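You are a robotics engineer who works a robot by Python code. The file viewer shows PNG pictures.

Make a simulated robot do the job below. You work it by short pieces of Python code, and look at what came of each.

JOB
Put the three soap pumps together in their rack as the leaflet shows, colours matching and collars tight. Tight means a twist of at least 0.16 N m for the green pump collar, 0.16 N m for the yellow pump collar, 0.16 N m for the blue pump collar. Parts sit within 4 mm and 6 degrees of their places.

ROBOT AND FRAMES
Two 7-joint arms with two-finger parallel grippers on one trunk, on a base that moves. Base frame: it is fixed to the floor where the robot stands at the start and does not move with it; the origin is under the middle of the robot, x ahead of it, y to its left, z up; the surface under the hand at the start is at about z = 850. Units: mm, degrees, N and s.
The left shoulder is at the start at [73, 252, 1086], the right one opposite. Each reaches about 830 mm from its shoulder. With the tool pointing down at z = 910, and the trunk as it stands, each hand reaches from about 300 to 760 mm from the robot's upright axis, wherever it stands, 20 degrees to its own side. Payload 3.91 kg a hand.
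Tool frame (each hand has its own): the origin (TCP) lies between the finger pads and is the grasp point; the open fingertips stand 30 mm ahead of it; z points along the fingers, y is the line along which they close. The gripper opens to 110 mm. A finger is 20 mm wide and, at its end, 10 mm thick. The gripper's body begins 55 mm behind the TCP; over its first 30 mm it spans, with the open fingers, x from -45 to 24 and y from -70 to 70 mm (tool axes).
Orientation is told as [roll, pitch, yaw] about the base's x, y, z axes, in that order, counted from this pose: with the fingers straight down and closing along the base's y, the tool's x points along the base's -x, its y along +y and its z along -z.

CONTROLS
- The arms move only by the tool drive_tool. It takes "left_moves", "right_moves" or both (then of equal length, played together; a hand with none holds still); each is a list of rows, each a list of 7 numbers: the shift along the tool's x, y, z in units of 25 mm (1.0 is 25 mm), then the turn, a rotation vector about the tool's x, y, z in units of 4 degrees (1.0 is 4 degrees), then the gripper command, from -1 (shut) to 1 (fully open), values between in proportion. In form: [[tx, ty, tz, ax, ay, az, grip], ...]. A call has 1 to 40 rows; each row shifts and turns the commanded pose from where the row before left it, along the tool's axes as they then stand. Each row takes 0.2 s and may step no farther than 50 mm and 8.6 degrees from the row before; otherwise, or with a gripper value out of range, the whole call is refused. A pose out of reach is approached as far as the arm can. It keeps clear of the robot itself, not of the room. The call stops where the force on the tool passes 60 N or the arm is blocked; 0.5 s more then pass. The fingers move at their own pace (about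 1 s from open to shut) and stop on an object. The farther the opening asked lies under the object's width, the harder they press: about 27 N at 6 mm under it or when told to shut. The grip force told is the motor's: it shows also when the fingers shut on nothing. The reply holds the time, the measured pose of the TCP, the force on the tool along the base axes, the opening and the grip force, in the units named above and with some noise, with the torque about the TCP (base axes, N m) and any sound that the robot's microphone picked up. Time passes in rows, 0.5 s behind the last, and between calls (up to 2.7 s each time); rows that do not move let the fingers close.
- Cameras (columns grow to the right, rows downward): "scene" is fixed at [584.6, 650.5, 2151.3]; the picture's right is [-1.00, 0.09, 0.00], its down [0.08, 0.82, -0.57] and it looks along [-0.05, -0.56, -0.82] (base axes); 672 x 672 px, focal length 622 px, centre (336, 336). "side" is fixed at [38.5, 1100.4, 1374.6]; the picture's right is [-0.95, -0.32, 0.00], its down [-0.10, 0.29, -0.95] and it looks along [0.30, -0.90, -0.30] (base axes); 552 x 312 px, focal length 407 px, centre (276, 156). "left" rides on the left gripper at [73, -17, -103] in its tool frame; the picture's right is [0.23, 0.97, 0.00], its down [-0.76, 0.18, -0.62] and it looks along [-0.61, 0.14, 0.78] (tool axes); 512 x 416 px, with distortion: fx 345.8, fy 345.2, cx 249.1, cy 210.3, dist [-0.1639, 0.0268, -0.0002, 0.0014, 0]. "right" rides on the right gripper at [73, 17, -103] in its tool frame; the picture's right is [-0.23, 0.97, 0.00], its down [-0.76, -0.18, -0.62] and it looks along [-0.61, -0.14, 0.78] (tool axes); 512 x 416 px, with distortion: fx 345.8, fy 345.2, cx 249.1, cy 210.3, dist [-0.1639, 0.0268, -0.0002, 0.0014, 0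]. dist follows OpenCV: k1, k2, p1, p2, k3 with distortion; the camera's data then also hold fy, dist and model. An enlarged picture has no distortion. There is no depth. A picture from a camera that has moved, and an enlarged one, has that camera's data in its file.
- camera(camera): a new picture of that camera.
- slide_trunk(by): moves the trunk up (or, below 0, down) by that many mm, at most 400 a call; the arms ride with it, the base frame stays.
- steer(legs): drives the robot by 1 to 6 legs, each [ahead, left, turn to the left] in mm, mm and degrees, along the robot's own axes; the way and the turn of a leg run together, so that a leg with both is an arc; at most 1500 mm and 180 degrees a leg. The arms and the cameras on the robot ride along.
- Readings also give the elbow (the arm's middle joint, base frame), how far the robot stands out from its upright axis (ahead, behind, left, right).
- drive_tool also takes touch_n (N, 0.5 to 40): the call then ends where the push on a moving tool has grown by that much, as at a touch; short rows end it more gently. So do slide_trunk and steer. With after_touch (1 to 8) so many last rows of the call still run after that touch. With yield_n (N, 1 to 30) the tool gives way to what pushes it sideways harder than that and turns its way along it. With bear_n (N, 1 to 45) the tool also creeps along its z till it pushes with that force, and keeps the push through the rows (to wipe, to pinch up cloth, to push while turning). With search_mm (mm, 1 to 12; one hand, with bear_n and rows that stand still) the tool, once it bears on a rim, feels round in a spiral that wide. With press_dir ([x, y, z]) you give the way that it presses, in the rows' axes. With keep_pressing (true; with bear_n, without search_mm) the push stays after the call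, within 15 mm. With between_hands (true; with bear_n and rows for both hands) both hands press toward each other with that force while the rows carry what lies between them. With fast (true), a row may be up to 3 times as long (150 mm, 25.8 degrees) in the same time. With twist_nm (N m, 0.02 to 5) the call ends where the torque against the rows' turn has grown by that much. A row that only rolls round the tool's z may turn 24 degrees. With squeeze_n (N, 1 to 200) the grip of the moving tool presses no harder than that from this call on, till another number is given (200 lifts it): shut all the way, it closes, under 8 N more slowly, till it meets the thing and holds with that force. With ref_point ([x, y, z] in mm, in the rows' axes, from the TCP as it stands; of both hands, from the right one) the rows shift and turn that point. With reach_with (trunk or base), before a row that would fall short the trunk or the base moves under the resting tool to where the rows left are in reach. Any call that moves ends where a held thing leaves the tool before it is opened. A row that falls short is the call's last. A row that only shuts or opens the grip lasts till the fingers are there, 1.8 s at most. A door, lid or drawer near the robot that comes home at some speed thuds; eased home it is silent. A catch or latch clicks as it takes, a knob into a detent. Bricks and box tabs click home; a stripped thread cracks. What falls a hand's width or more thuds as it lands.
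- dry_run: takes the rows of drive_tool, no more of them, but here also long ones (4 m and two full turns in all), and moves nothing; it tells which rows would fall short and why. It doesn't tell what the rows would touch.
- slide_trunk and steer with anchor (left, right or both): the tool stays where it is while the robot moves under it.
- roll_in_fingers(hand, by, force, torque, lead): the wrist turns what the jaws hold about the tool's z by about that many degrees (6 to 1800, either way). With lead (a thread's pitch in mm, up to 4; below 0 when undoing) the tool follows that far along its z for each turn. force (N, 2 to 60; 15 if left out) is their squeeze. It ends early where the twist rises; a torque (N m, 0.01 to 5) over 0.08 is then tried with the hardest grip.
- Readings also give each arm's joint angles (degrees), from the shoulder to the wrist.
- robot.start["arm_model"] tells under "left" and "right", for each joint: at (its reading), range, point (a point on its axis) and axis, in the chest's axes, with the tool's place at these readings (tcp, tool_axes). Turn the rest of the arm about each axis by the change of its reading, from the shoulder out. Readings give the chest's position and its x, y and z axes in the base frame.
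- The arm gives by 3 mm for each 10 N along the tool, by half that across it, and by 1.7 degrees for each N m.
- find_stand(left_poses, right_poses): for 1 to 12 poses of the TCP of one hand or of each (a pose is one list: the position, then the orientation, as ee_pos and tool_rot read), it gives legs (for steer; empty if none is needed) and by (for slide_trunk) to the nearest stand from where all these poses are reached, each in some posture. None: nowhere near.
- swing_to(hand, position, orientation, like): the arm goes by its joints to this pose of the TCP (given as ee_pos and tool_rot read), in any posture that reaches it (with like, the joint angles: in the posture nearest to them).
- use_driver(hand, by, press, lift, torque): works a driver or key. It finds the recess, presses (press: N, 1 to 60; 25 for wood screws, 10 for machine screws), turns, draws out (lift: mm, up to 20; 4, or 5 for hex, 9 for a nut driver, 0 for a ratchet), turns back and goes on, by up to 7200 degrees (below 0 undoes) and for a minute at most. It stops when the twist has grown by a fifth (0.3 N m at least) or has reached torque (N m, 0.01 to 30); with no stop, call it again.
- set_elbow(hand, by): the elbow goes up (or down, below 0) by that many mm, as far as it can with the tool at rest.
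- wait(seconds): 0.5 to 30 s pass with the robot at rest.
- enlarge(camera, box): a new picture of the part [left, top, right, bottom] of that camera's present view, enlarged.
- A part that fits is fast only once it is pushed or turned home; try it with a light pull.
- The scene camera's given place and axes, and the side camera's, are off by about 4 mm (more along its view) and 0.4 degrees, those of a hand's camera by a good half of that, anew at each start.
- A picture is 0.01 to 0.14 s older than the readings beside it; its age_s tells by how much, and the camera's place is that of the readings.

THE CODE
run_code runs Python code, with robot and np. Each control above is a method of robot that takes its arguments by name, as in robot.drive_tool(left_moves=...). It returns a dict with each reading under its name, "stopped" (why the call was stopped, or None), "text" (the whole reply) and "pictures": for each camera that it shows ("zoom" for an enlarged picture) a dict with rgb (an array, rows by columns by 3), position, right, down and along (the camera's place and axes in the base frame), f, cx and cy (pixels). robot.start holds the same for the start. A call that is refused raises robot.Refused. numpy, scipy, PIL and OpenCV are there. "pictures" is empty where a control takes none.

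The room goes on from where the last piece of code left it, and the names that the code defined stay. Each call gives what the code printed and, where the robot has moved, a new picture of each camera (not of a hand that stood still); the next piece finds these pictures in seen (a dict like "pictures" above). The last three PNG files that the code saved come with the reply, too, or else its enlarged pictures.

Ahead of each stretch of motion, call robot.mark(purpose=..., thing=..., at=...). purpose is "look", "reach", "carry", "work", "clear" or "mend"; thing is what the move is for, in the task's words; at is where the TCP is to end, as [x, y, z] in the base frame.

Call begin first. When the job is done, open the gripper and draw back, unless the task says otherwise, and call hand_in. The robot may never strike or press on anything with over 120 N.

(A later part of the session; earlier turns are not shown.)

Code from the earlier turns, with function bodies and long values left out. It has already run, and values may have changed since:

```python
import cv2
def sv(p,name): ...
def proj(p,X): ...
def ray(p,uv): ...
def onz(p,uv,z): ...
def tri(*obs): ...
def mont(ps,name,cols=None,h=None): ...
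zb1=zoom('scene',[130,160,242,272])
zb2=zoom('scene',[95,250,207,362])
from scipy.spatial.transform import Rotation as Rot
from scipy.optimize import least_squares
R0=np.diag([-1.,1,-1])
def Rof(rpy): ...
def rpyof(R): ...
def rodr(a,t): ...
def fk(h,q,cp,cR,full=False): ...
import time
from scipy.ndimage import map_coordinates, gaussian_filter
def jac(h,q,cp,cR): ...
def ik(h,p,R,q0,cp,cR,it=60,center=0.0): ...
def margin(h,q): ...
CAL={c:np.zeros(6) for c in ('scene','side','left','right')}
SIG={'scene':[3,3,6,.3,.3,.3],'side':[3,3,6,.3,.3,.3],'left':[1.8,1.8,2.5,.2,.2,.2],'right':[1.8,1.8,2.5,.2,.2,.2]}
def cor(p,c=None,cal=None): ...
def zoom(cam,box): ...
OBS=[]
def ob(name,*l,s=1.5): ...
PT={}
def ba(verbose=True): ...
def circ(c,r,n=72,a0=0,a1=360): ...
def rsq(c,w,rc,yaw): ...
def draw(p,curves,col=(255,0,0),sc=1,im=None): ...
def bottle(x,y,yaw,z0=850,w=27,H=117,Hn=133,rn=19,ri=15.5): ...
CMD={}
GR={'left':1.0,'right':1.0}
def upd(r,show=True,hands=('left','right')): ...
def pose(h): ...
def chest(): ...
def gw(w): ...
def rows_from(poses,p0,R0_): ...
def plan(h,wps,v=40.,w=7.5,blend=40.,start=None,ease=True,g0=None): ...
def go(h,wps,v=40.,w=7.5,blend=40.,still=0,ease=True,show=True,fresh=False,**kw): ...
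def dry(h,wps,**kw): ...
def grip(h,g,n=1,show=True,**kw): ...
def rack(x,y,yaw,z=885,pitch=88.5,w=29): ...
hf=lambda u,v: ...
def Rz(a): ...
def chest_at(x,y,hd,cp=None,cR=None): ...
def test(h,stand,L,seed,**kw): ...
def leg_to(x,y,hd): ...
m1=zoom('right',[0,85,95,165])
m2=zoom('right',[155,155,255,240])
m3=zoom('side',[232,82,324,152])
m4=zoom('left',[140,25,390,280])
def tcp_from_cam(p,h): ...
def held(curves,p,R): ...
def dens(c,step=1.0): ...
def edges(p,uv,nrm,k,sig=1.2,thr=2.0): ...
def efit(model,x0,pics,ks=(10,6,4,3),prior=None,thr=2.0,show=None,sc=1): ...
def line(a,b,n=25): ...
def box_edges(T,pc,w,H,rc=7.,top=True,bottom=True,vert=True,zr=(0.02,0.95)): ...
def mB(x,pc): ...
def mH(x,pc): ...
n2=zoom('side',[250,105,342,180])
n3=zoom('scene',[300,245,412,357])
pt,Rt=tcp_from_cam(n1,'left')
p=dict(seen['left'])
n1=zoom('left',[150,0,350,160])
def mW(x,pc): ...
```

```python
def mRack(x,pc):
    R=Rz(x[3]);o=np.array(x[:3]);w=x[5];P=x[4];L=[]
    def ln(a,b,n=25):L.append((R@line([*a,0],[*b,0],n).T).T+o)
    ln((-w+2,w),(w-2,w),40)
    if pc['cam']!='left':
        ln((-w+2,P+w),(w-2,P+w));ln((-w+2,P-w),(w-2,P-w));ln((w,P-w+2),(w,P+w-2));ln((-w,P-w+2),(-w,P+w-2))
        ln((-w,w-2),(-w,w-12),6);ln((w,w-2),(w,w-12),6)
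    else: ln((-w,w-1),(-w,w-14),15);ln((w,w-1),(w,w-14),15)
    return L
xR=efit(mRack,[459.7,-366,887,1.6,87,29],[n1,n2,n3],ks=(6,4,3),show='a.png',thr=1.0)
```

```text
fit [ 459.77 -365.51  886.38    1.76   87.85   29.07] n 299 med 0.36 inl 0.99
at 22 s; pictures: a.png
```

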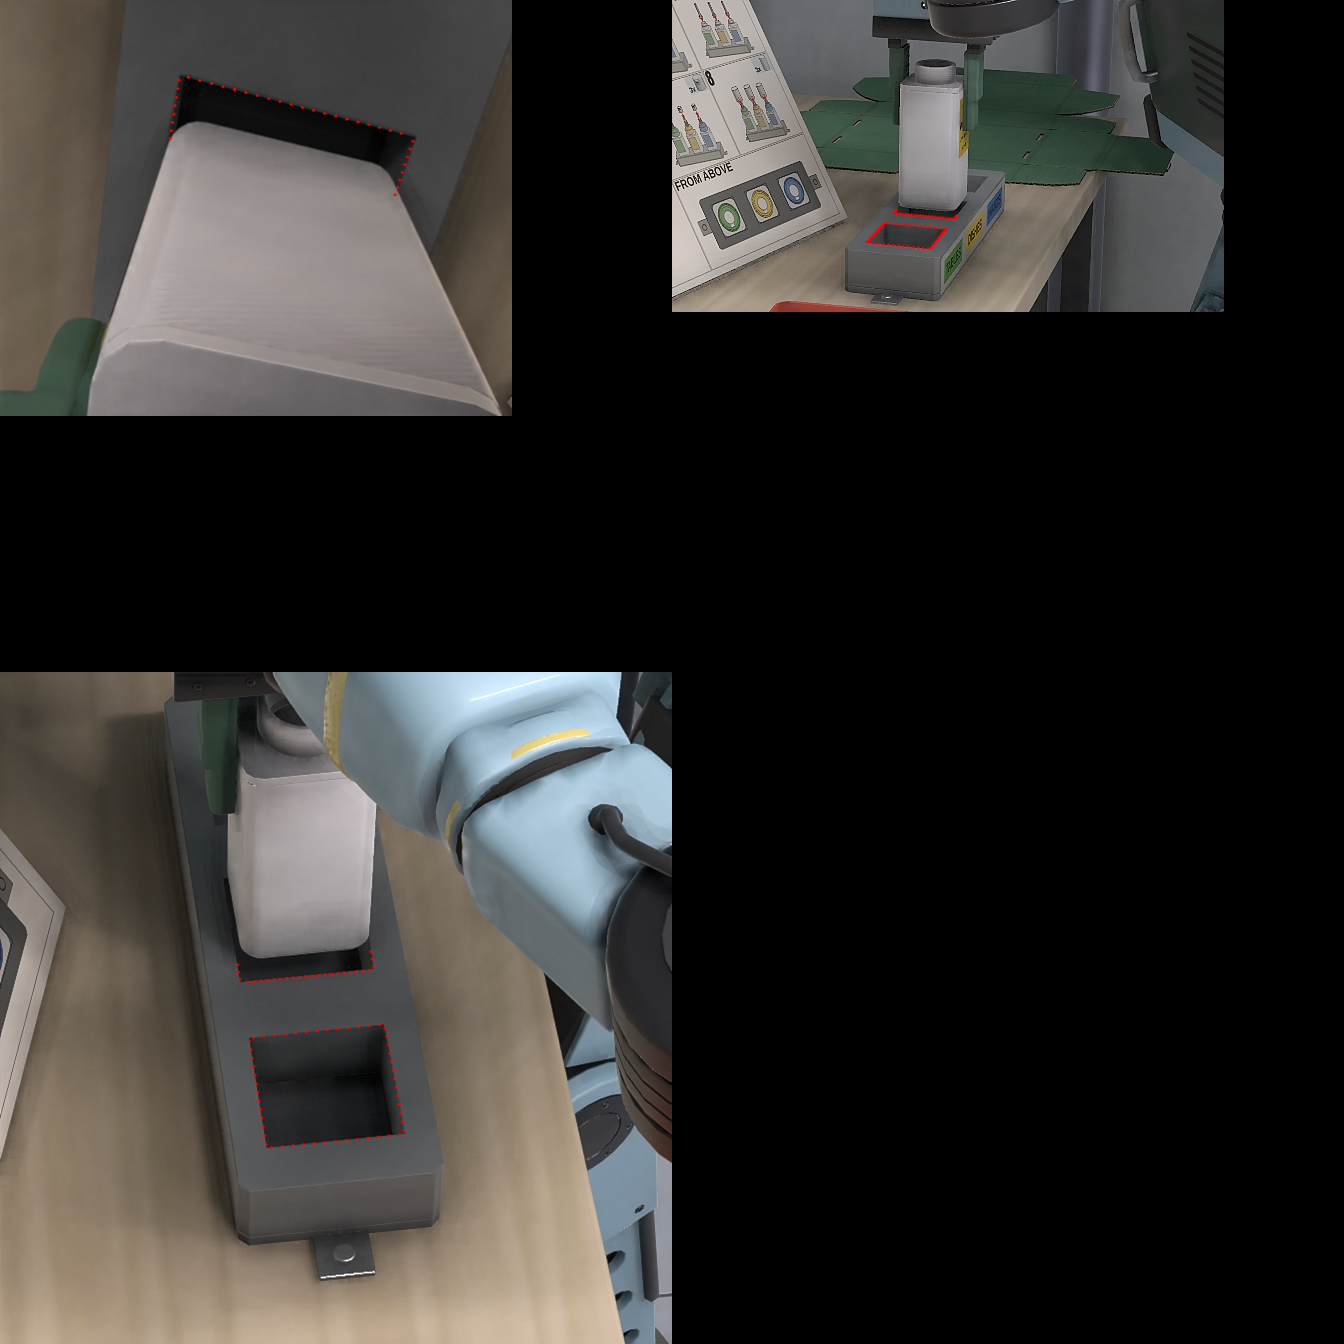

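```python
RY=1.76;PK={k:np.array([459.8,-365.5])+i*88*np.array([-np.sin(np.radians(RY)),np.cos(np.radians(RY))]) for k,i in (('G',1),('Y',0),('B',-1))}
def rel(h,steps,show=True,**kw):
    """steps: cumulative (dx,dy,dz,dyaw[,grip]) in the base frame from the present pose"""
    R=pose(h)[1];P=[]
    for s in steps:
        P.append((np.array(s[:3],float),Rz(s[3])@R,s[4] if len(s)>4 else GR[h]))
    rows=rows_from(P,np.zeros(3),R)
    r=robot.drive_tool(**{h+'_moves':rows},**kw);GR[h]=rows[-1][6];upd(r,show,(h,));CMD.pop(h,None)
    ex=[l for l in r['text'].split('\n') if not any(l.startswith(k) for k in('time','left_','right_','trunk','robot x','stands','chest'))]
    if ex and show:print('  ',ex)
    return r
d=(0.4,5.7)
r=rel('left',[(d[0]*.7,d[1]*.7,-1,-.3),(*d,-2,-.5),(*d,-3.5,-.5)]+[(*d,-z,-.5) for z in np.arange(7,46,3.5)],touch_n=7)
n1=zoom('left',[150,0,350,160]);n2=zoom('side',[250,105,342,180]);print(tcp_from_cam(n1,'left')[0]);mont([n1,n2],'a.png')
```

```text
t 26.1 stopped stopped in row 15 (left hand): the force on the tool changed by as much as was asked; the commanded pose now lies on the row's line, as far along as the tool got
 left p[460.6, -368.4, 960.3] rot[0.1, 0.0, -88.6] F[-0.1, 0.2, 0.1] T[-0.03, 0.01, 0.02] w55.5 g26.9 q[88, 14, -92, 115, 74, -91, -17]
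   ["left joints allow a turn about the tool's z of: [150.0, -200.0]", "stopped in row 15 (left hand): the force on the tool changed by as much as was asked; the commanded pose now lies on the row's line, as far along as the tool got"]
[ 460.4 -368.2  958.4]
at 26 s; pictures: scene, left, side, a.png
```

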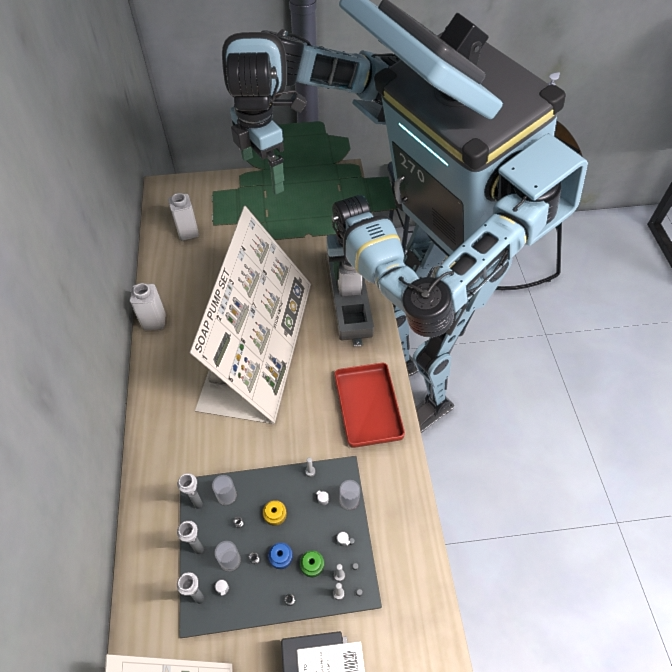

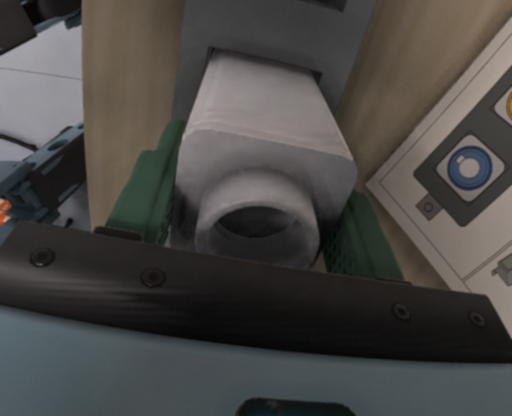

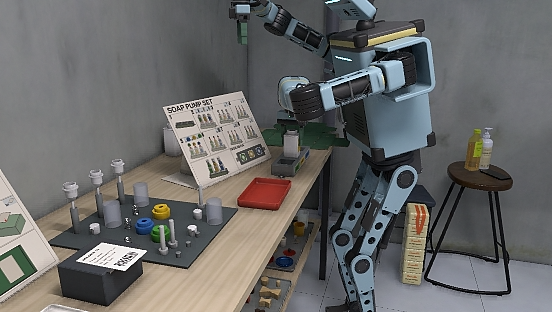

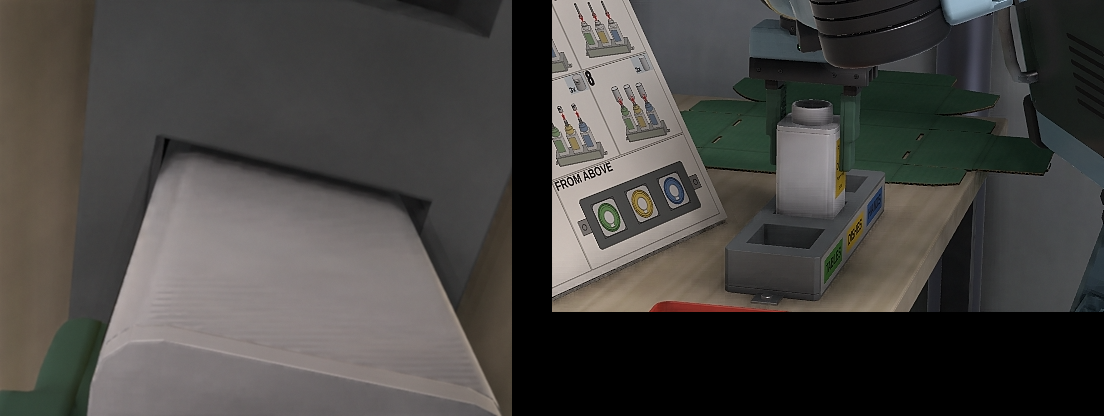

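```python
T=[('body1',[839,172,975]),('body3',[830,364,975]),('body3h',[830,364,1090]),('stem3',[558,380,930]),('cap1',[518,192,915]),('head1',[573,187,888]),('head2',[540,276,888]),('head3',[785,348,888]),('colG',[606,319,888]),('G',[*PK['G'],1000]),('Gh',[*PK['G'],1150]),('B',[*PK['B'],1000]),('Bh',[*PK['B'],1150])]
def evalstand(st_,cp_=None,cR_=None,verbose=False):
    cp,cR=chest_at(*st_,cp=cp_,cR=cR_);res=[]
    for nm,p in T:
        sh=cp+cR@np.array([20,252,0]);az=np.degrees(np.arctan2(p[1]-sh[1],p[0]-sh[0]))
        q,err,pts=ik('left',np.array(p,float),Rof([0,0,az-35]),[80,60,-80,80,90,-90,0],cp,cR,center=20,it=45)
        m=margin('left',q) if err<2 else -err
        res.append((m,nm))
        if verbose:print('  ',nm,np.round(q).astype(int),'err %.1f'%err,'elbow',np.round(pts[3]).astype(int),'m %.0f'%m)
    return sorted(res)[:3]
t0=time.time()
for hd in (-30,-45,-60):
    for y in (-60,-110,-160):
        for x in (170,205):
            print(x,y,hd,[(round(m),n) for m,n in evalstand((x,y,hd))])
print(time.time()-t0)
```

```text
170 -60 -30 [(-52, 'Bh'), (-39, 'B'), (-19, 'cap1')]
205 -60 -30 [(-66, 'cap1'), (-57, 'Bh'), (-48, 'B')]
170 -110 -30 [(0, 'cap1'), (8, 'Bh'), (9, 'B')]
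205 -110 -30 [(-42, 'cap1'), (6, 'head1'), (6, 'Bh')]
170 -160 -30 [(5, 'cap1'), (15, 'head1'), (17, 'body3h')]
205 -160 -30 [(0, 'cap1'), (10, 'head1'), (15, 'B')]
170 -60 -45 [(-65, 'cap1'), (4, 'head1'), (7, 'head2')]
205 -60 -45 [(-111, 'cap1'), (-13, 'head1'), (3, 'head2')]
170 -110 -45 [(-21, 'cap1'), (7, 'head1'), (12, 'stem3')]
205 -110 -45 [(-59, 'cap1'), (3, 'head1'), (10, 'stem3')]
170 -160 -45 [(4, 'cap1'), (8, 'G'), (11, 'stem3')]
205 -160 -45 [(0, 'cap1'), (7, 'G'), (8, 'stem3')]
170 -60 -60 [(-52, 'cap1'), (1, 'stem3'), (3, 'head1')]
205 -60 -60 [(-82, 'cap1'), (-9, 'stem3'), (-7, 'head1')]
170 -110 -60 [(-7, 'stem3'), (1, 'cap1'), (5, 'head2')]
205 -110 -60 [(-21, 'stem3'), (-12, 'cap1'), (0, 'head2')]
170 -160 -60 [(-27, 'G'), (-15, 'stem3'), (-4, 'Gh')]
205 -160 -60 [(-35, 'G'), (-27, 'stem3'), (-11, 'Gh')]
7.180493116378784
at 26 s; pictures: none, as the robot has not moved
```

```python
def go2(wl,wr,v=40.,w=7.5,blend=40.,lag=(0,0),**kw):
    rl,Xl=plan('left',wl,v,w,blend);rr,Xr=plan('right',wr,v,w,blend)
    rl=[[0]*6+[GR['left']]]*lag[0]+rl;rr=[[0]*6+[GR['right']]]*lag[1]+rr
    n=max(len(rl),len(rr));rl+=[[0]*6+[rl[-1][6]]]*(n-len(rl));rr+=[[0]*6+[rr[-1][6]]]*(n-len(rr))
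    d=robot.dry_run(left_moves=rl,right_moves=rr);print(d['text'])
    if 'every row is in reach' not in d['text'] or 'short' in d['text']: return None
    r=robot.drive_tool(left_moves=rl,right_moves=rr,**kw);upd(r)
    for h,rows,X in (('left',rl,Xl),('right',rr,Xr)):
        GR[h]=rows[-1][6]
        if r['stopped'] is None: CMD[h]=(X[-1,:3].copy(),X[-1,3:6].copy());print('  off',h,np.array(r[h+'_ee_pos'])-X[-1,:3])
        else: CMD.pop(h,None)
    return r
robot.mark(purpose='clear',thing='yellow bottle',at=[460,-368,1050])
grip('left',gw(80),show=False)
go('left',[([460.5,-368.4,1050],[0,0,-88.5],None)],fresh=True)
robot.mark(purpose='reach',thing='far right bottle',at=[898,-640,955])
go2([([440,-250,1150],[0,0,-55],None),([430,-60,1220],[0,0,0],gw(100))],[([860,-600,1230],[0,0,18],None),([897.7,-640.2,1120],[0,0,14.3],None),([897.7,-640.2,1040],[0,0,14.3],None)],blend=80)
```

```text
t 27.9 stopped None
 left p[458.8, -369.9, 1050.1] rot[-0.2, 0.2, -88.6] F[0.0, -0.3, -1.1] T[0.02, 0.01, -0.05] w79.6 g0.1 q[96, 14, -83, 117, 86, -98, -15]
  off [-1.7 -1.5  0.1] rows 4
   ["left joints allow a turn about the tool's z of: [150.0, -190.0]"]
every row is in reach
t 31.6 stopped None
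 left p[430.1, -61.1, 1220.3] rot[-0.1, 0.0, -0.3] F[0.6, 0.3, -0.3] T[-0.03, -0.04, 0.02] w100.2 g0.1 q[120, 52, -83, 101, 105, -108, 23]
 right p[898.9, -639.5, 1040.1] rot[0.1, 0.1, 14.5] F[0.2, -0.9, 0.2] T[0.01, 0.0, 0.01] w110.2 g0.1 q[111, 49, -107, 63, -80, 83, -153]
  off left [ 0.1 -1.1  0.3]
  off right [1.2 0.7 0.1]
at 32 s; pictures: scene, right, left, side
```

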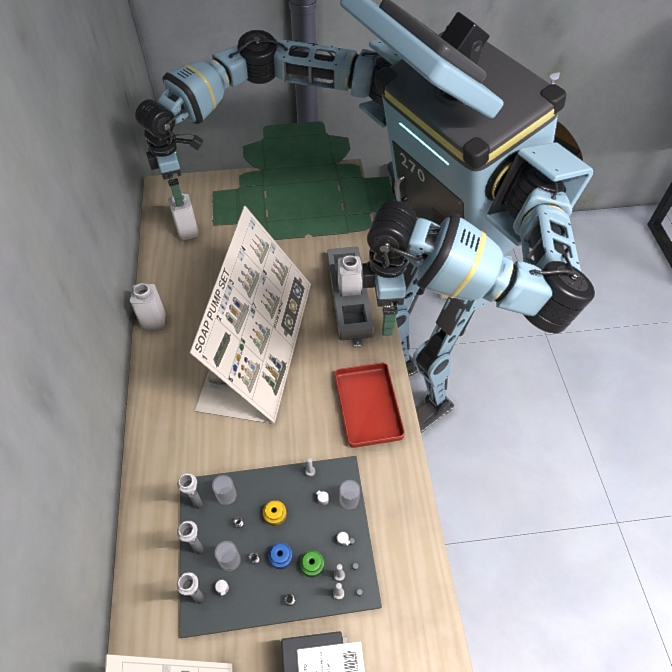

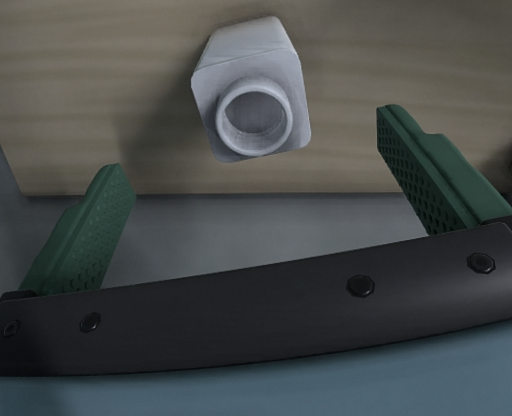

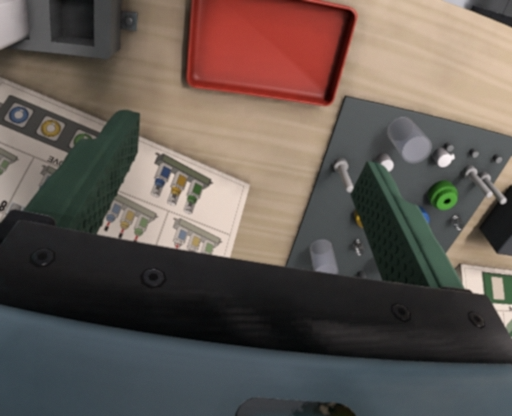

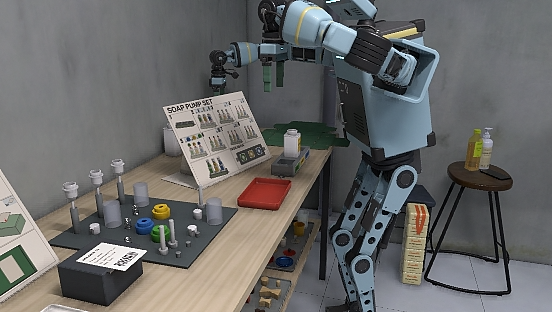

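```python
o1=zoom('right',[165,5,345,175]);o2=zoom('left',[0,0,150,110]);o3=zoom('left',[320,90,512,260]);o4=zoom('scene',[295,235,407,347]);o5=zoom('side',[250,115,342,180])
print(tcp_from_cam(o1,'right')[0],tcp_from_cam(o2,'left')[0])
def mB(x,pc):
    return box_edges((np.array([x[0],x[1],x[2]]),Rz(x[3])),pc,28,115,bottom=False)+[circ([x[0],x[1],x[2]+130],19,40,x[3]-70,x[3]+70)]
xB1=efit(mB,[897.7,-640.2,850,14.3],[o1],show='a.png',ks=(16,10,6,3),sc=2)
mont([o2,o3],'b.png');mont([o4,o5],'c.png')
```

```text
[ 898.  -640.4 1040.4] [ 430.4  -58.8 1219.7]
fit [ 896.71 -636.68  850.34   14.73] n 163 med 0.27 inl 0.91
at 32 s; pictures: a.png, b.png, c.png
```

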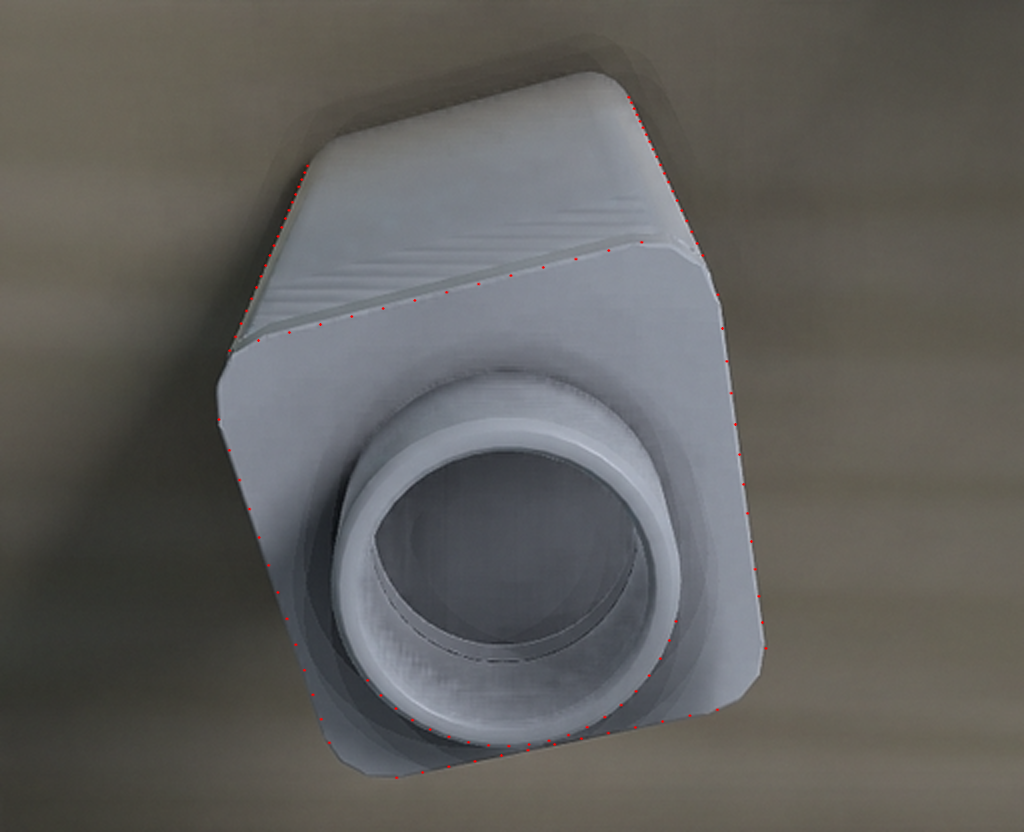

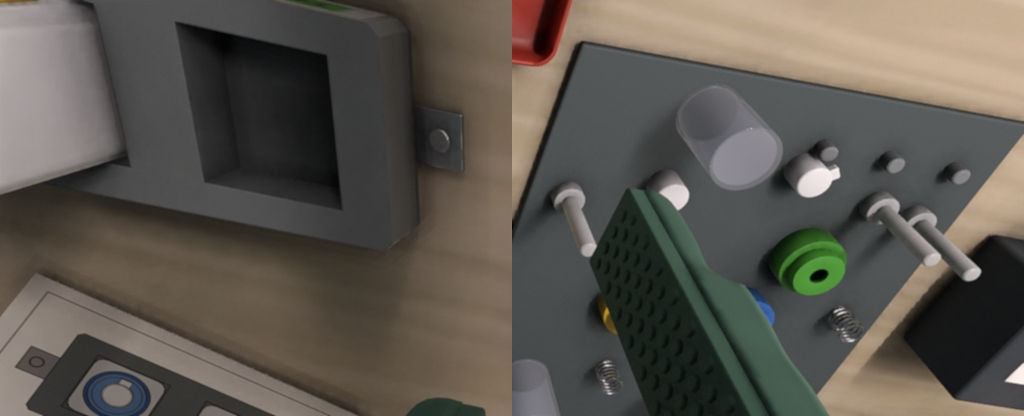

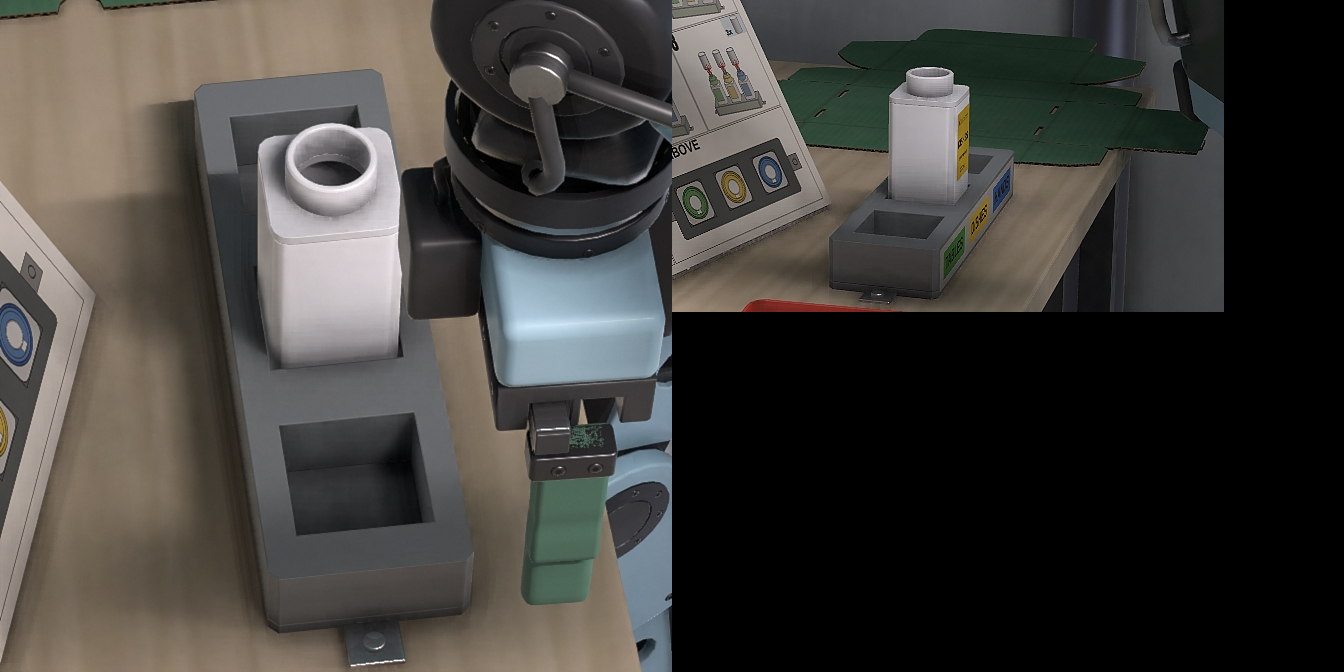

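```python
go('right',[([896.4,-637,1000],[0,0,14.5],gw(85)),([896.4,-637,955],[0,0,14.5],gw(70))],v=30)
grip('right',-1)
o6=zoom('right',[120,20,380,280]);print(tcp_from_cam(o6,'right')[0])
robot.mark(purpose='carry',thing='far right bottle',at=[520,-500,1130])
W=[([896,-637,1040],[0,0,10],None),([650,-640,1120],[0,0,-55],None),([520,-530,1130],[0,0,-88.2],None)]
r=dry('right',W,blend=80)
if 'every row' in r['text']: go('right',W,blend=80)
o7=zoom('side',[230,70,322,150]);o8=zoom('scene',[270,130,382,242]);mont([o7,o8],'a.png')
```

```text
t 33.0 stopped None
 right p[895.1, -636.6, 953.7] rot[-0.3, -0.1, 14.4] F[-0.1, 0.7, 0.6] T[0.0, -0.03, -0.02] w69.8 g0.0 q[102, 48, -108, 62, -82, 74, -153]
  off [-1.3  0.4 -1.3] rows 5
   ["right joints allow a turn about the tool's z of: [330.0, -20.0]"]
t 34.0 stopped None
 right p[894.8, -636.9, 953.5] rot[-0.1, 0.0, 14.4] F[-0.8, -0.2, -0.1] T[0.01, 0.04, 0.0] w55.4 g26.5 q[102, 48, -108, 61, -82, 74, -153]
[ 895.  -635.9  955. ]
17 every row is in reach
t 37.9 stopped None
 right p[519.2, -530.1, 1131.6] rot[-0.1, 0.0, -88.1] F[0.2, 0.5, 0.4] T[0.0, 0.05, 0.0] w55.4 g27.1 q[132, 47, -102, 138, -70, 82, 25]
  off [-0.8 -0.1  1.6] rows 17
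   ["right joints allow a turn about the tool's z of: [170.0, -200.0]"]
at 38 s; pictures: scene, right, side, a.png
```

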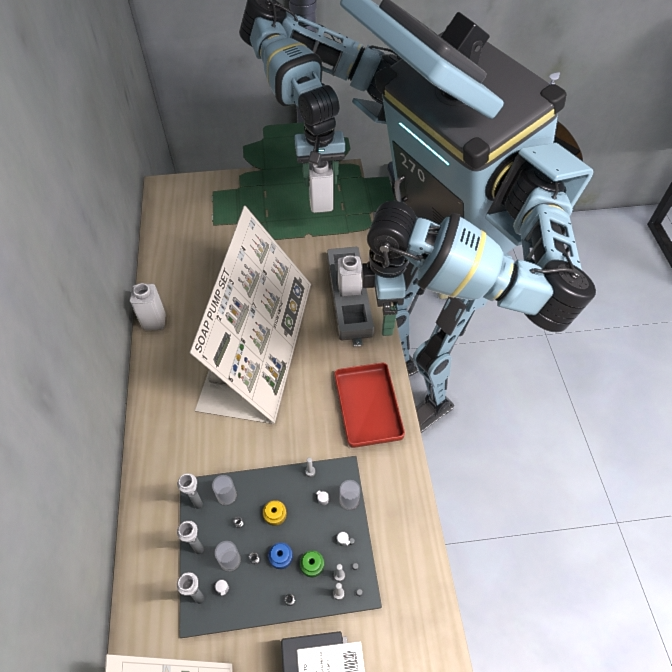

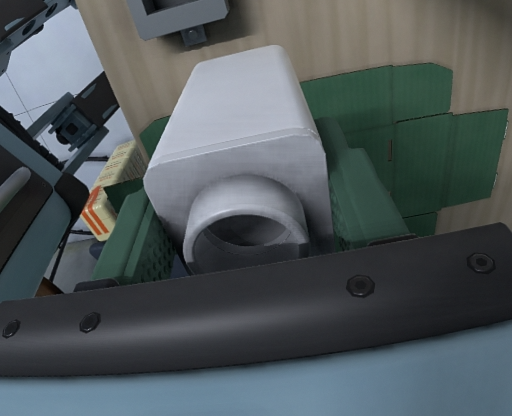

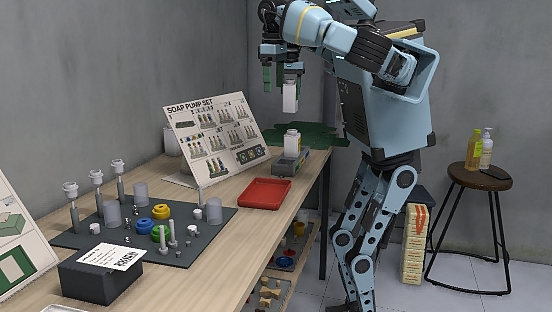

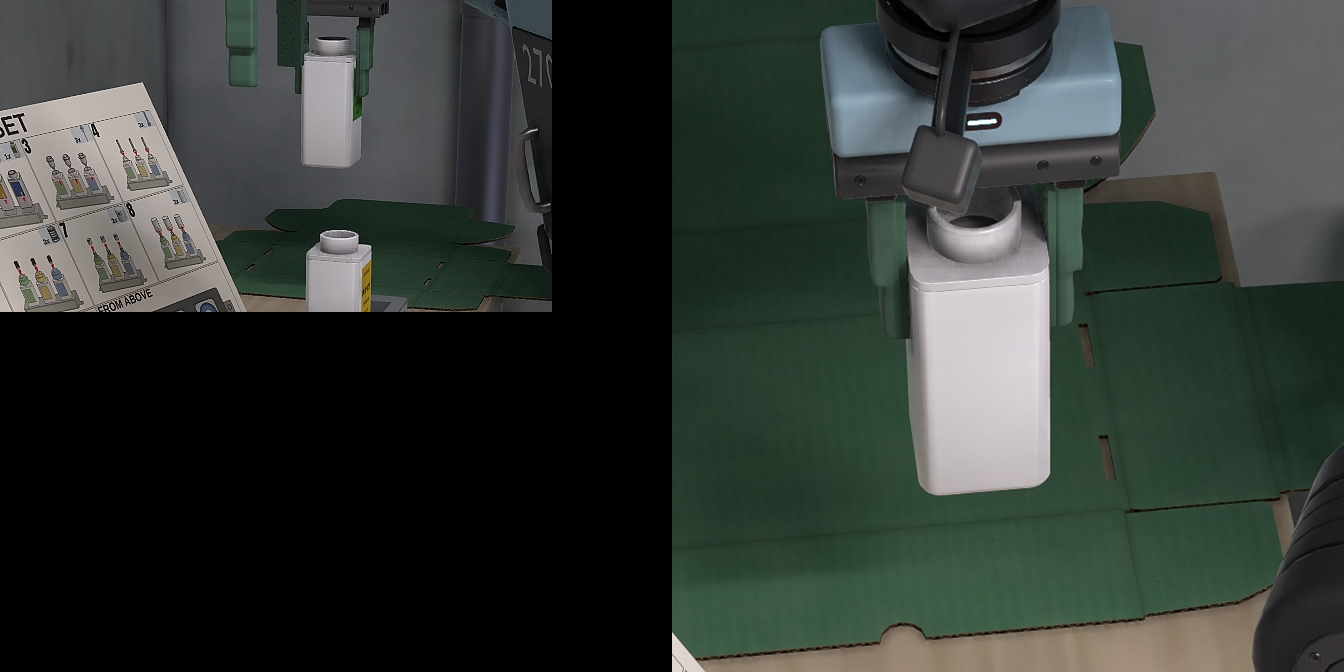

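```python
robot.mark(purpose='carry',thing='green bottle',at=[457,-276,962])
W=[([457.1,-276.1,1125],[0,0,-88.2],None),([457.1,-276.1,999],[0,0,-88.2],None)]
r=dry('right',W,blend=30)
if 'every row' in r['text']: go('right',W,blend=30)
n1=zoom('right',[150,0,350,160]);n2=zoom('side',[250,115,342,180]);n3=zoom('scene',[300,250,412,362])
pt,Rt=tcp_from_cam(n1,'right');print(pt)
def mPocket(x,pc):
    R=Rz(RY);o=np.array(x[:3]);w=29.05;L=[]
    def ln(a,b,n=25):L.append((R@line([*a,0],[*b,0],n).T).T+o)
    ln((-w+2,w),(w-2,w),40);ln((-w,w-1),(-w,w-10),10);ln((w,w-1),(w,w-10),10)
    return L
xR=efit(mPocket,[*PK['G'],886.4],[n1,n2,n3],ks=(14,8,4,3),show='a.png',thr=1.0)
xW=efit(mW,[pt[0],pt[1]-1.4,pt[2]-104,1.7,0,0],[n1,n2,n3],show='b.png',prior=[5,5,5,1,1,1])
```

```text
12 every row is in reach
t 40.7 stopped None
 right p[453.2, -275.7, 1002.7] rot[-0.1, 0.1, -88.1] F[-0.3, 0.5, -1.1] T[0.03, 0.01, 0.01] w55.4 g27.3 q[116, -3, -110, 97, -79, 69, 32]
  off [-3.9  0.4  3.7] rows 12
   ["right joints allow a turn about the tool's z of: [140.0, -200.0]"]
[ 452.9 -274.7 1000.8]
fit [ 456.47 -281.    884.83] n 95 med 0.13 inl 0.88
fit [ 453.9  -277.31  897.09    2.19   -0.02   -1.09] n 238 med 0.49 inl 0.80
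at 41 s; pictures: scene, right, side, a.png, b.png
```

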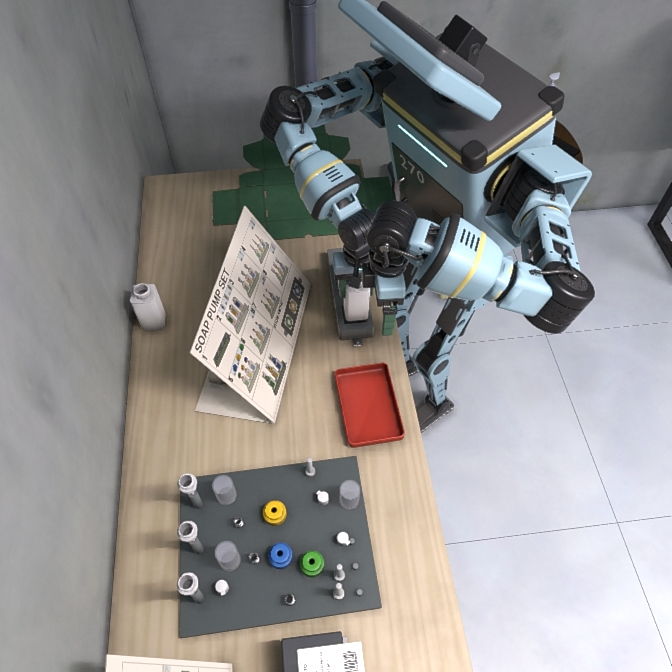

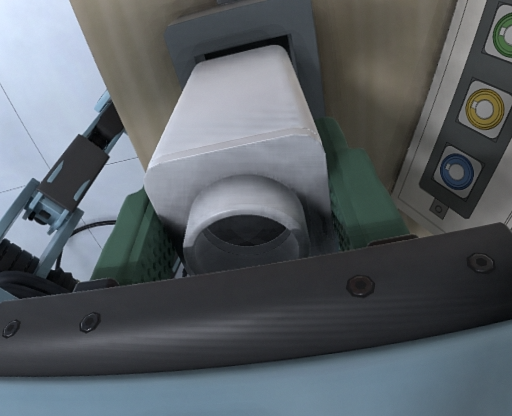

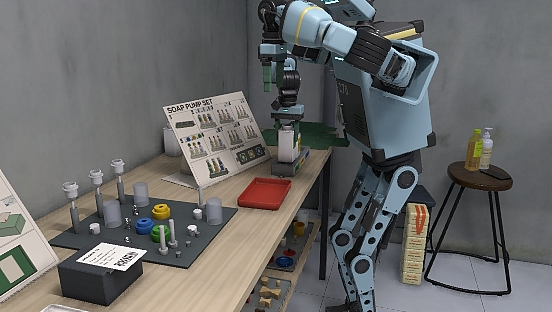

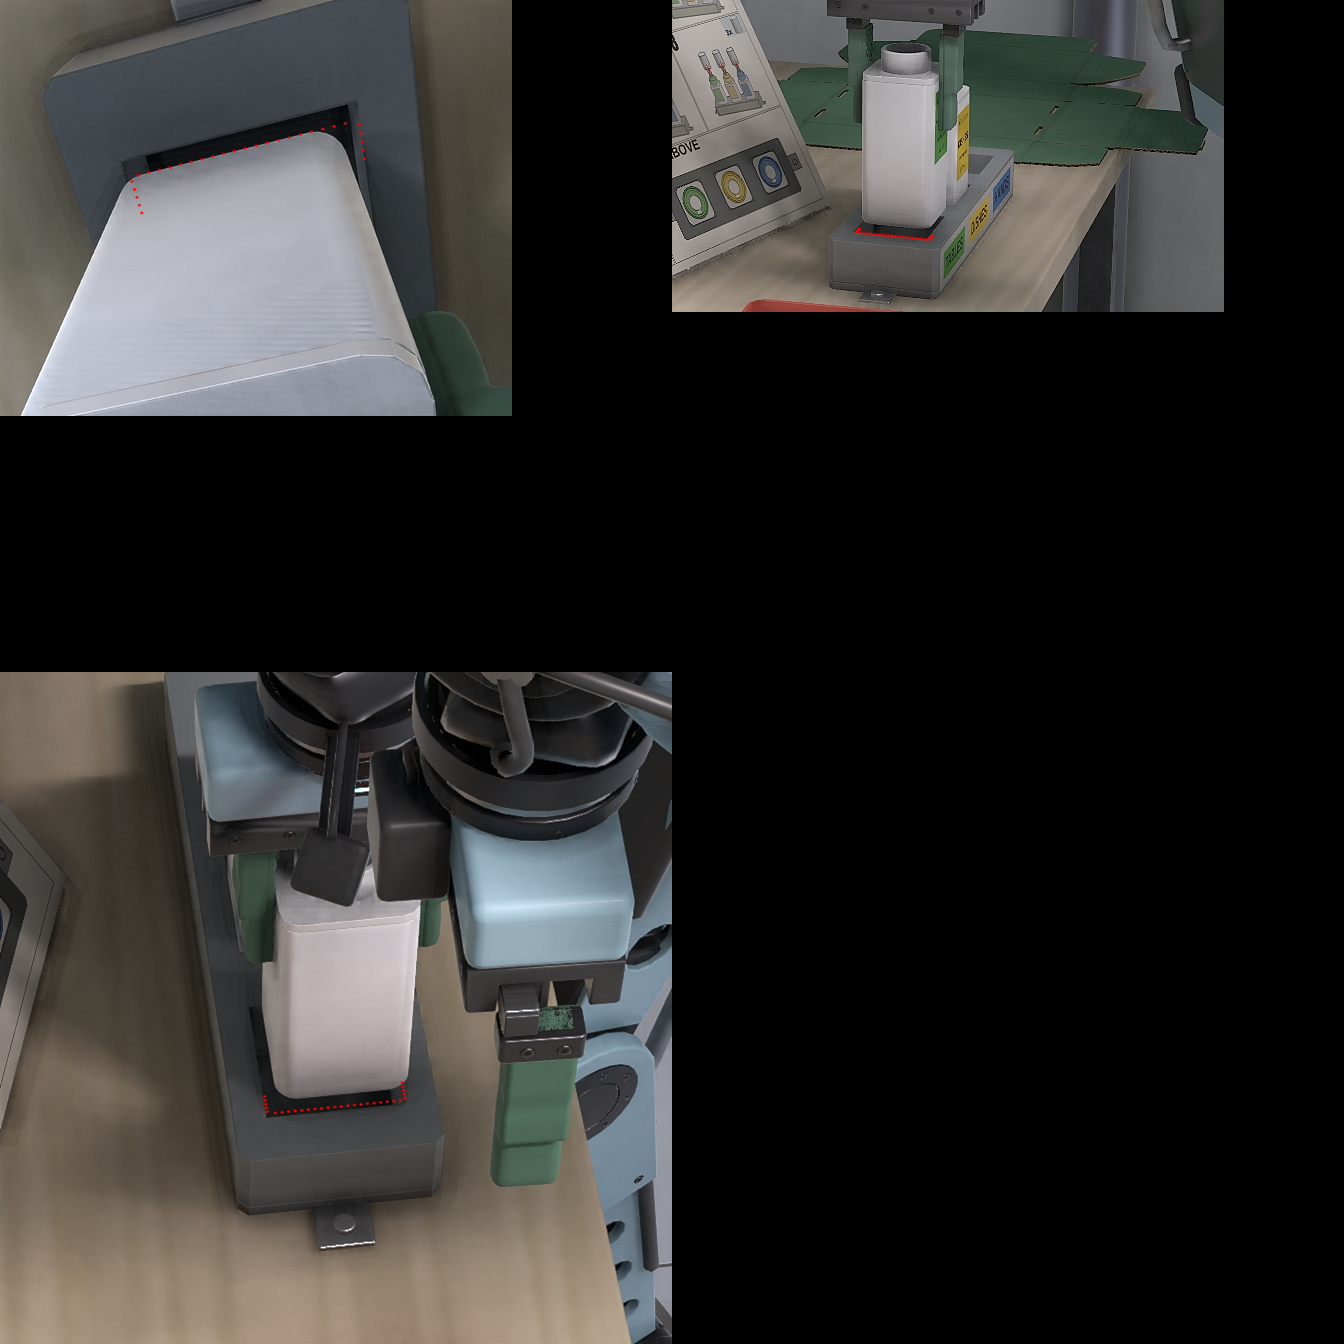

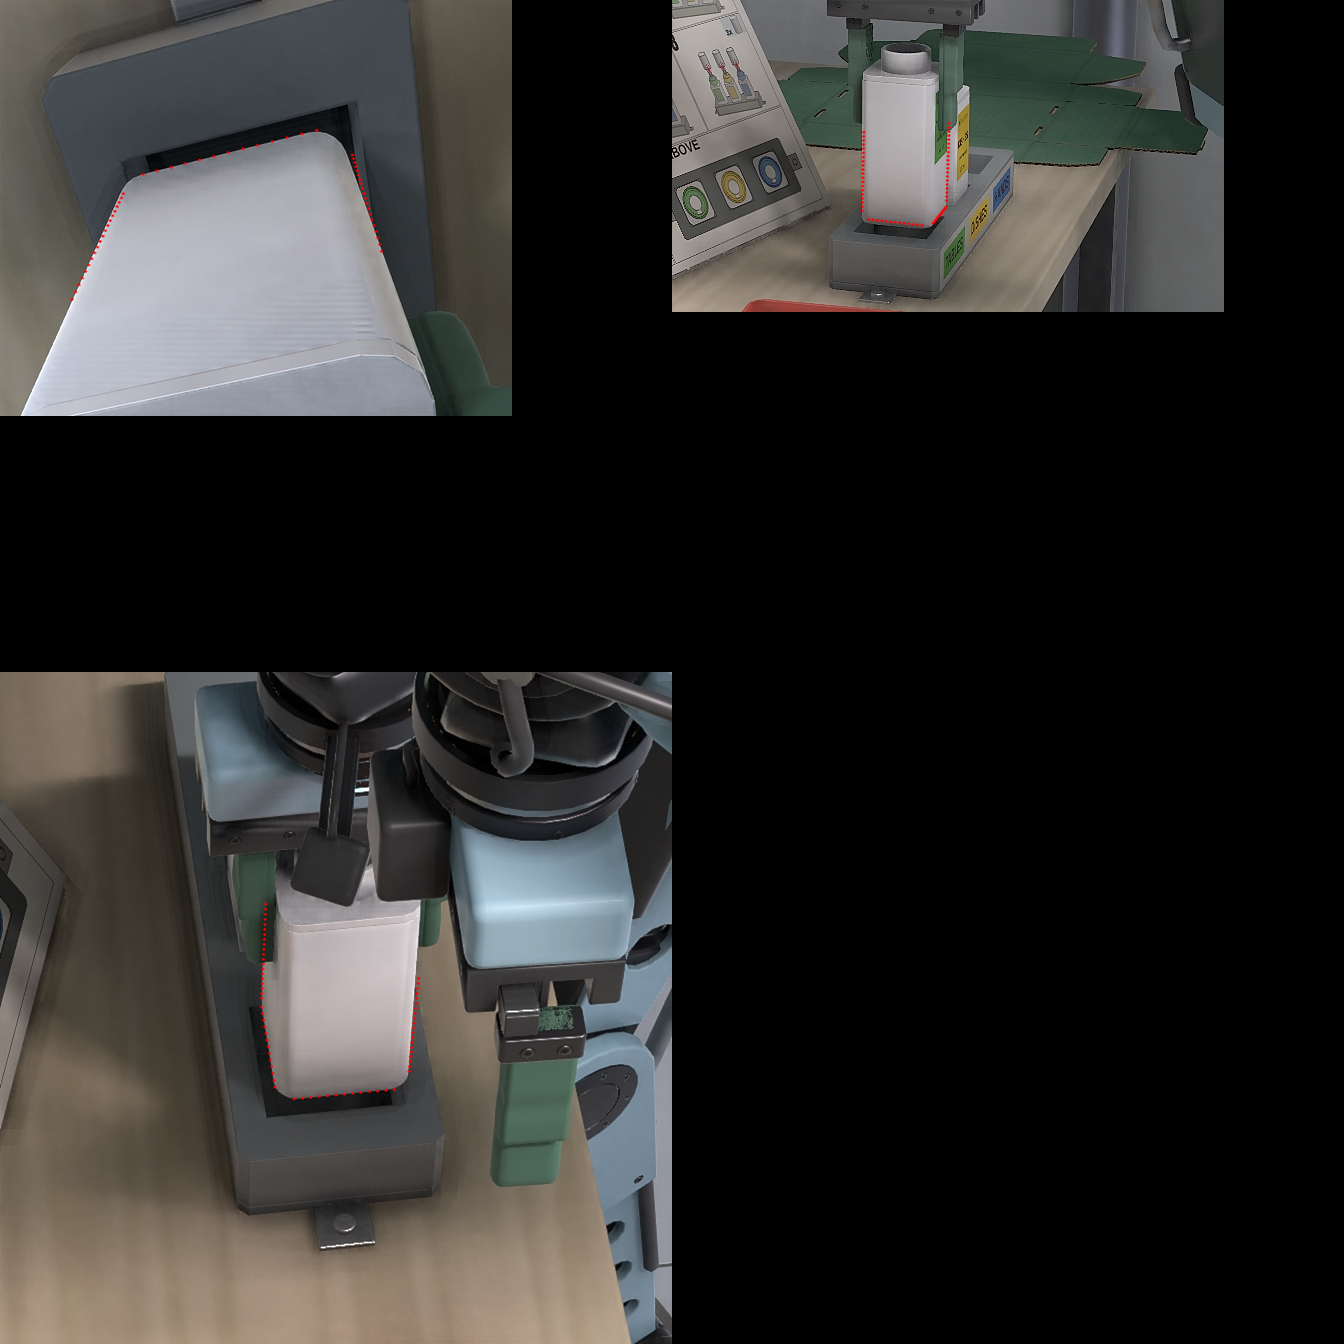

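```python
PP={}
def pkey(p): return (p['cam'],)+tuple(np.round(p['position'],1))
def cor(p,c=None,cal=None,pp=None):
    c=c or p['cam'];k=(cal or CAL)[c].copy()
    if c in('left','right'): k=k+(PP if pp is None else pp).get(pkey(p),0)
    if '_R' not in p:
        U,_,Vt=np.linalg.svd(np.c_[p['right'],p['down'],p['along']]);p['_R']=U@Vt
    R=p['_R'];R2=R@Rot.from_rotvec(np.radians(k[3:])).as_matrix()
    o=dict(p);o.update(position=p['position']+R@k[:3],right=R2[:,0],down=R2[:,1],along=R2[:,2]);return o
RK=np.array([459.8,-365.5,886.4,1.76,88,29.05])
def rackpt(n,rk):
    i={'G':1,'Y':0,'B':-1}[n[1]];return np.r_[rk[:2],rk[2]]+Rz(rk[3])@np.array([rk[5]*(1 if n[3]=='b' else -1),i*rk[4]+rk[5]*(1 if n[4]=='l' else -1),0])
israck=lambda n:len(n)==5 and n[0]=='p' and n[2]=='_'
SAMEZ=[['colY','colB','colG'],['stem1','stem2','stem3'],['head1','head2','head3'],['cap1','cap2','cap3'],['body1','body2','body3'],['peg2','peg3'],['mat1','mat2'],['neck1','neck2','neckY0']]
PSIG=np.array([.6,.6,.6,.06,.06,.06])
def ba(verbose=True):
    global RK
    names=sorted(set(o[0] for o in OBS if not israck(o[0])));cams=list(CAL)
    keys=sorted(set(pkey(o[1]) for o in OBS if o[1]['cam'] in('left','right')))
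    for n in names:
        if n not in PT: PT[n]=tri(*[(cor(o[1]),o[2]) for o in OBS if o[0]==n])[0]
    x0=np.r_[np.concatenate([CAL[c] for c in cams]),RK,np.concatenate([PT[n] for n in names]),np.concatenate([PP.get(k,np.zeros(6)) for k in keys])]
    b=30+3*len(names);grp={}
    for i,o in enumerate(OBS):grp.setdefault(id(o[1]),[]).append(i)
    UV=np.array([o[2] for o in OBS])+.5;SG=np.array([o[3] for o in OBS])[:,None]
    def unpack(x):
        cal={c:x[6*i:6*i+6] for i,c in enumerate(cams)};P={n:x[30+3*i:33+3*i] for i,n in enumerate(names)}
        for n in set(o[0] for o in OBS if israck(o[0])):P[n]=rackpt(n,x[24:30])
        return cal,P,{k:x[b+6*i:b+6*i+6] for i,k in enumerate(keys)}
    def f(x):
        cal,P,pp=unpack(x);r=np.zeros_like(UV)
        for ii in grp.values(): r[ii]=proj(cor(OBS[ii[0]][1],cal=cal,pp=pp),[P[OBS[i][0]] for i in ii])
        ex=[(P[a][2]-P[g[0]][2])/.2 for g in SAMEZ for a in g[1:] if a in P and g[0] in P]
        return np.r_[((r-UV)/SG).ravel(),np.concatenate([cal[c]/SIG[c] for c in cams]),np.concatenate([pp[k]/PSIG for k in keys]),ex]
    s=least_squares(f,x0,loss='soft_l1',f_scale=1.5,max_nfev=25)
    cal,P,pp=unpack(s.x);CAL.update(cal);PT.update(P);PP.update(pp);RK=s.x[24:30]
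    r=s.fun[:2*len(OBS)].reshape(-1,2)*SG
    for c in cams:print(c,np.array2string(CAL[c],precision=2))
    print('rack',np.array2string(RK,precision=2))
    if verbose:
        for k in keys:print(k[0],np.array(k[1:]),np.array2string(PP[k],precision=2))
        for n in names:print(n,PT[n])
    print('bad',[(o[0],o[1]['cam'],round(float(np.linalg.norm(r[i])),1)) for i,o in enumerate(OBS) if np.linalg.norm(r[i])>2.5])
OBS[:]=[o for o in OBS if o[0] not in('lf3','lf4') and not(o[0]=='cap3' and o[1]['cam']=='left')]
ob('pG_fl',(n1,(123,161)),(o2,(327,54)),(o4,(434,521)));ob('pG_bl',(n1,(355,100)),(o2,(342,210)),(o4,(295,534)));ob('pG_fr',(o2,(176,22)),(o4,(414,413)));ob('pG_br',(o2,(204,182)),(o4,(279,426)))
ob('pY_bl',(o2,(131,167)));ob('pB_br',(o4,(230,116)));ob('pB_fr',(o4,(357,105)))
ob('colG',(o3,(819-512,275)));ob('head2',(o3,(815-512,180)));ob('stem1',(o3,(589-512,250)));ob('stem2',(o3,(932-512,259)));ob('stem3',(o3,(971-512,273)));ob('peg2',(o3,(895-512,164)));ob('peg3',(o3,(961-512,177)));ob('mat2',(o3,(581-512,43)));ob('cap1',(o3,(746-512,159)))
ob('neck1',(o1,hf(506,583)))
ba()
```

```text
scene [-1.68 -0.77  2.81 -0.   -0.1  -0.02]
side [-0.14  0.69  3.9  -0.11  0.15 -0.01]
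left [-2.    1.35 -2.59 -0.06 -0.08  0.05]
right [1.63 0.   5.29 0.07 0.08 0.1 ]
rack [ 459.87 -364.38  888.55    1.72   87.95   28.82]
left [ 357.3  -75.3 1322.7] [-0.16 -0.19 -0.32  0.02 -0.02  0.04]
left [ 406.6  321.8 1301.1] [-0.34 -0.13  0.09 -0.    0.01 -0.05]
left [ 414.9  122.5 1150.8] [ 0.26  0.46  0.09 -0.01  0.    0.02]
left [ 417.6  122.6 1195. ] [-0.05  0.27  0.04 -0.02 -0.   -0.01]
left [ 439.  -300.4 1098.4] [ 0.1  -0.23 -0.04  0.01  0.01 -0.  ]
right [ 421.1  -42.8 1300.7] [-0.24  0.07 -0.33  0.   -0.03 -0.01]
right [ 422.8  -43.1 1439.8] [ 0.18 -0.49  0.38  0.03  0.01  0.01]
right [ 467.5 -201.3 1103.9] [ 0.39  0.1  -0.05 -0.    0.01  0.01]
right [ 572.5 -352.  1440.8] [ 0.16  0.15  0.15 -0.02  0.02  0.  ]
right [ 823.2 -642.3 1143.5] [-0.32  0.12  0.04 -0.   -0.01 -0.  ]
body1 [836.5 172.3 994.2]
body2 [832.8 265.9 994.2]
body3 [827.8 362.  994.2]
cap1 [517.4 191.6 922. ]
cap2 [776.6 157.9 922.1]
cap3 [769.5 294.3 922. ]
colB [667.3 297.1 887.1]
colG [605.5 318.1 887.1]
colY [676.  208.3 887.1]
head1 [572.7 186.8 879.1]
head2 [539.5 275.3 879.1]
head3 [783.2 346.7 879.1]
lf1 [ 814.2  -43.7 1116.9]
lf2 [ 702.4 -455.4 1110.1]
mat1 [477.5 409.1 855.4]
mat2 [492.3  91.4 855.4]
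neck1 [ 895.1 -636.6  982.3]
neck2 [ 968.1 -326.6  982.3]
neckY0 [415.4 196.9 982.2]
peg2 [519.7 329.9 869.6]
peg3 [517.6 379.7 869.6]
stem1 [596.  123.  929.8]
stem2 [553.6 344.3 929.9]
stem3 [558.  377.9 929.8]
bad [('lf2', 'side', 2.9), ('head1', 'left', 2.7)]
at 41 s; pictures: none, as the robot has not moved
```

```python
def setPK():
    global PK,RY
    RY=RK[3];PK={k:RK[:2]+i*RK[4]*np.array([-np.sin(np.radians(RY)),np.cos(np.radians(RY))]) for k,i in (('G',1),('Y',0),('B',-1))}
setPK()
xR=efit(mPocket,[*PK['G'],RK[2]],[n1,n2,n3],ks=(4,3),thr=1.0)
xW=efit(mW,[453.9,-276,900,1.7,0,0],[n1,n2,n3],show='b.png',prior=[5,5,5,1,1,1])
print(xR-xW[:3])
```

```text
fit [ 457.13 -276.8   888.5 ] n 141 med 0.14 inl 0.93
fit [ 453.74 -278.11  896.4     1.9     0.1     0.01] n 284 med 0.27 inl 0.79
[ 3.4  1.3 -7.9]
at 41 s; pictures: b.png
```

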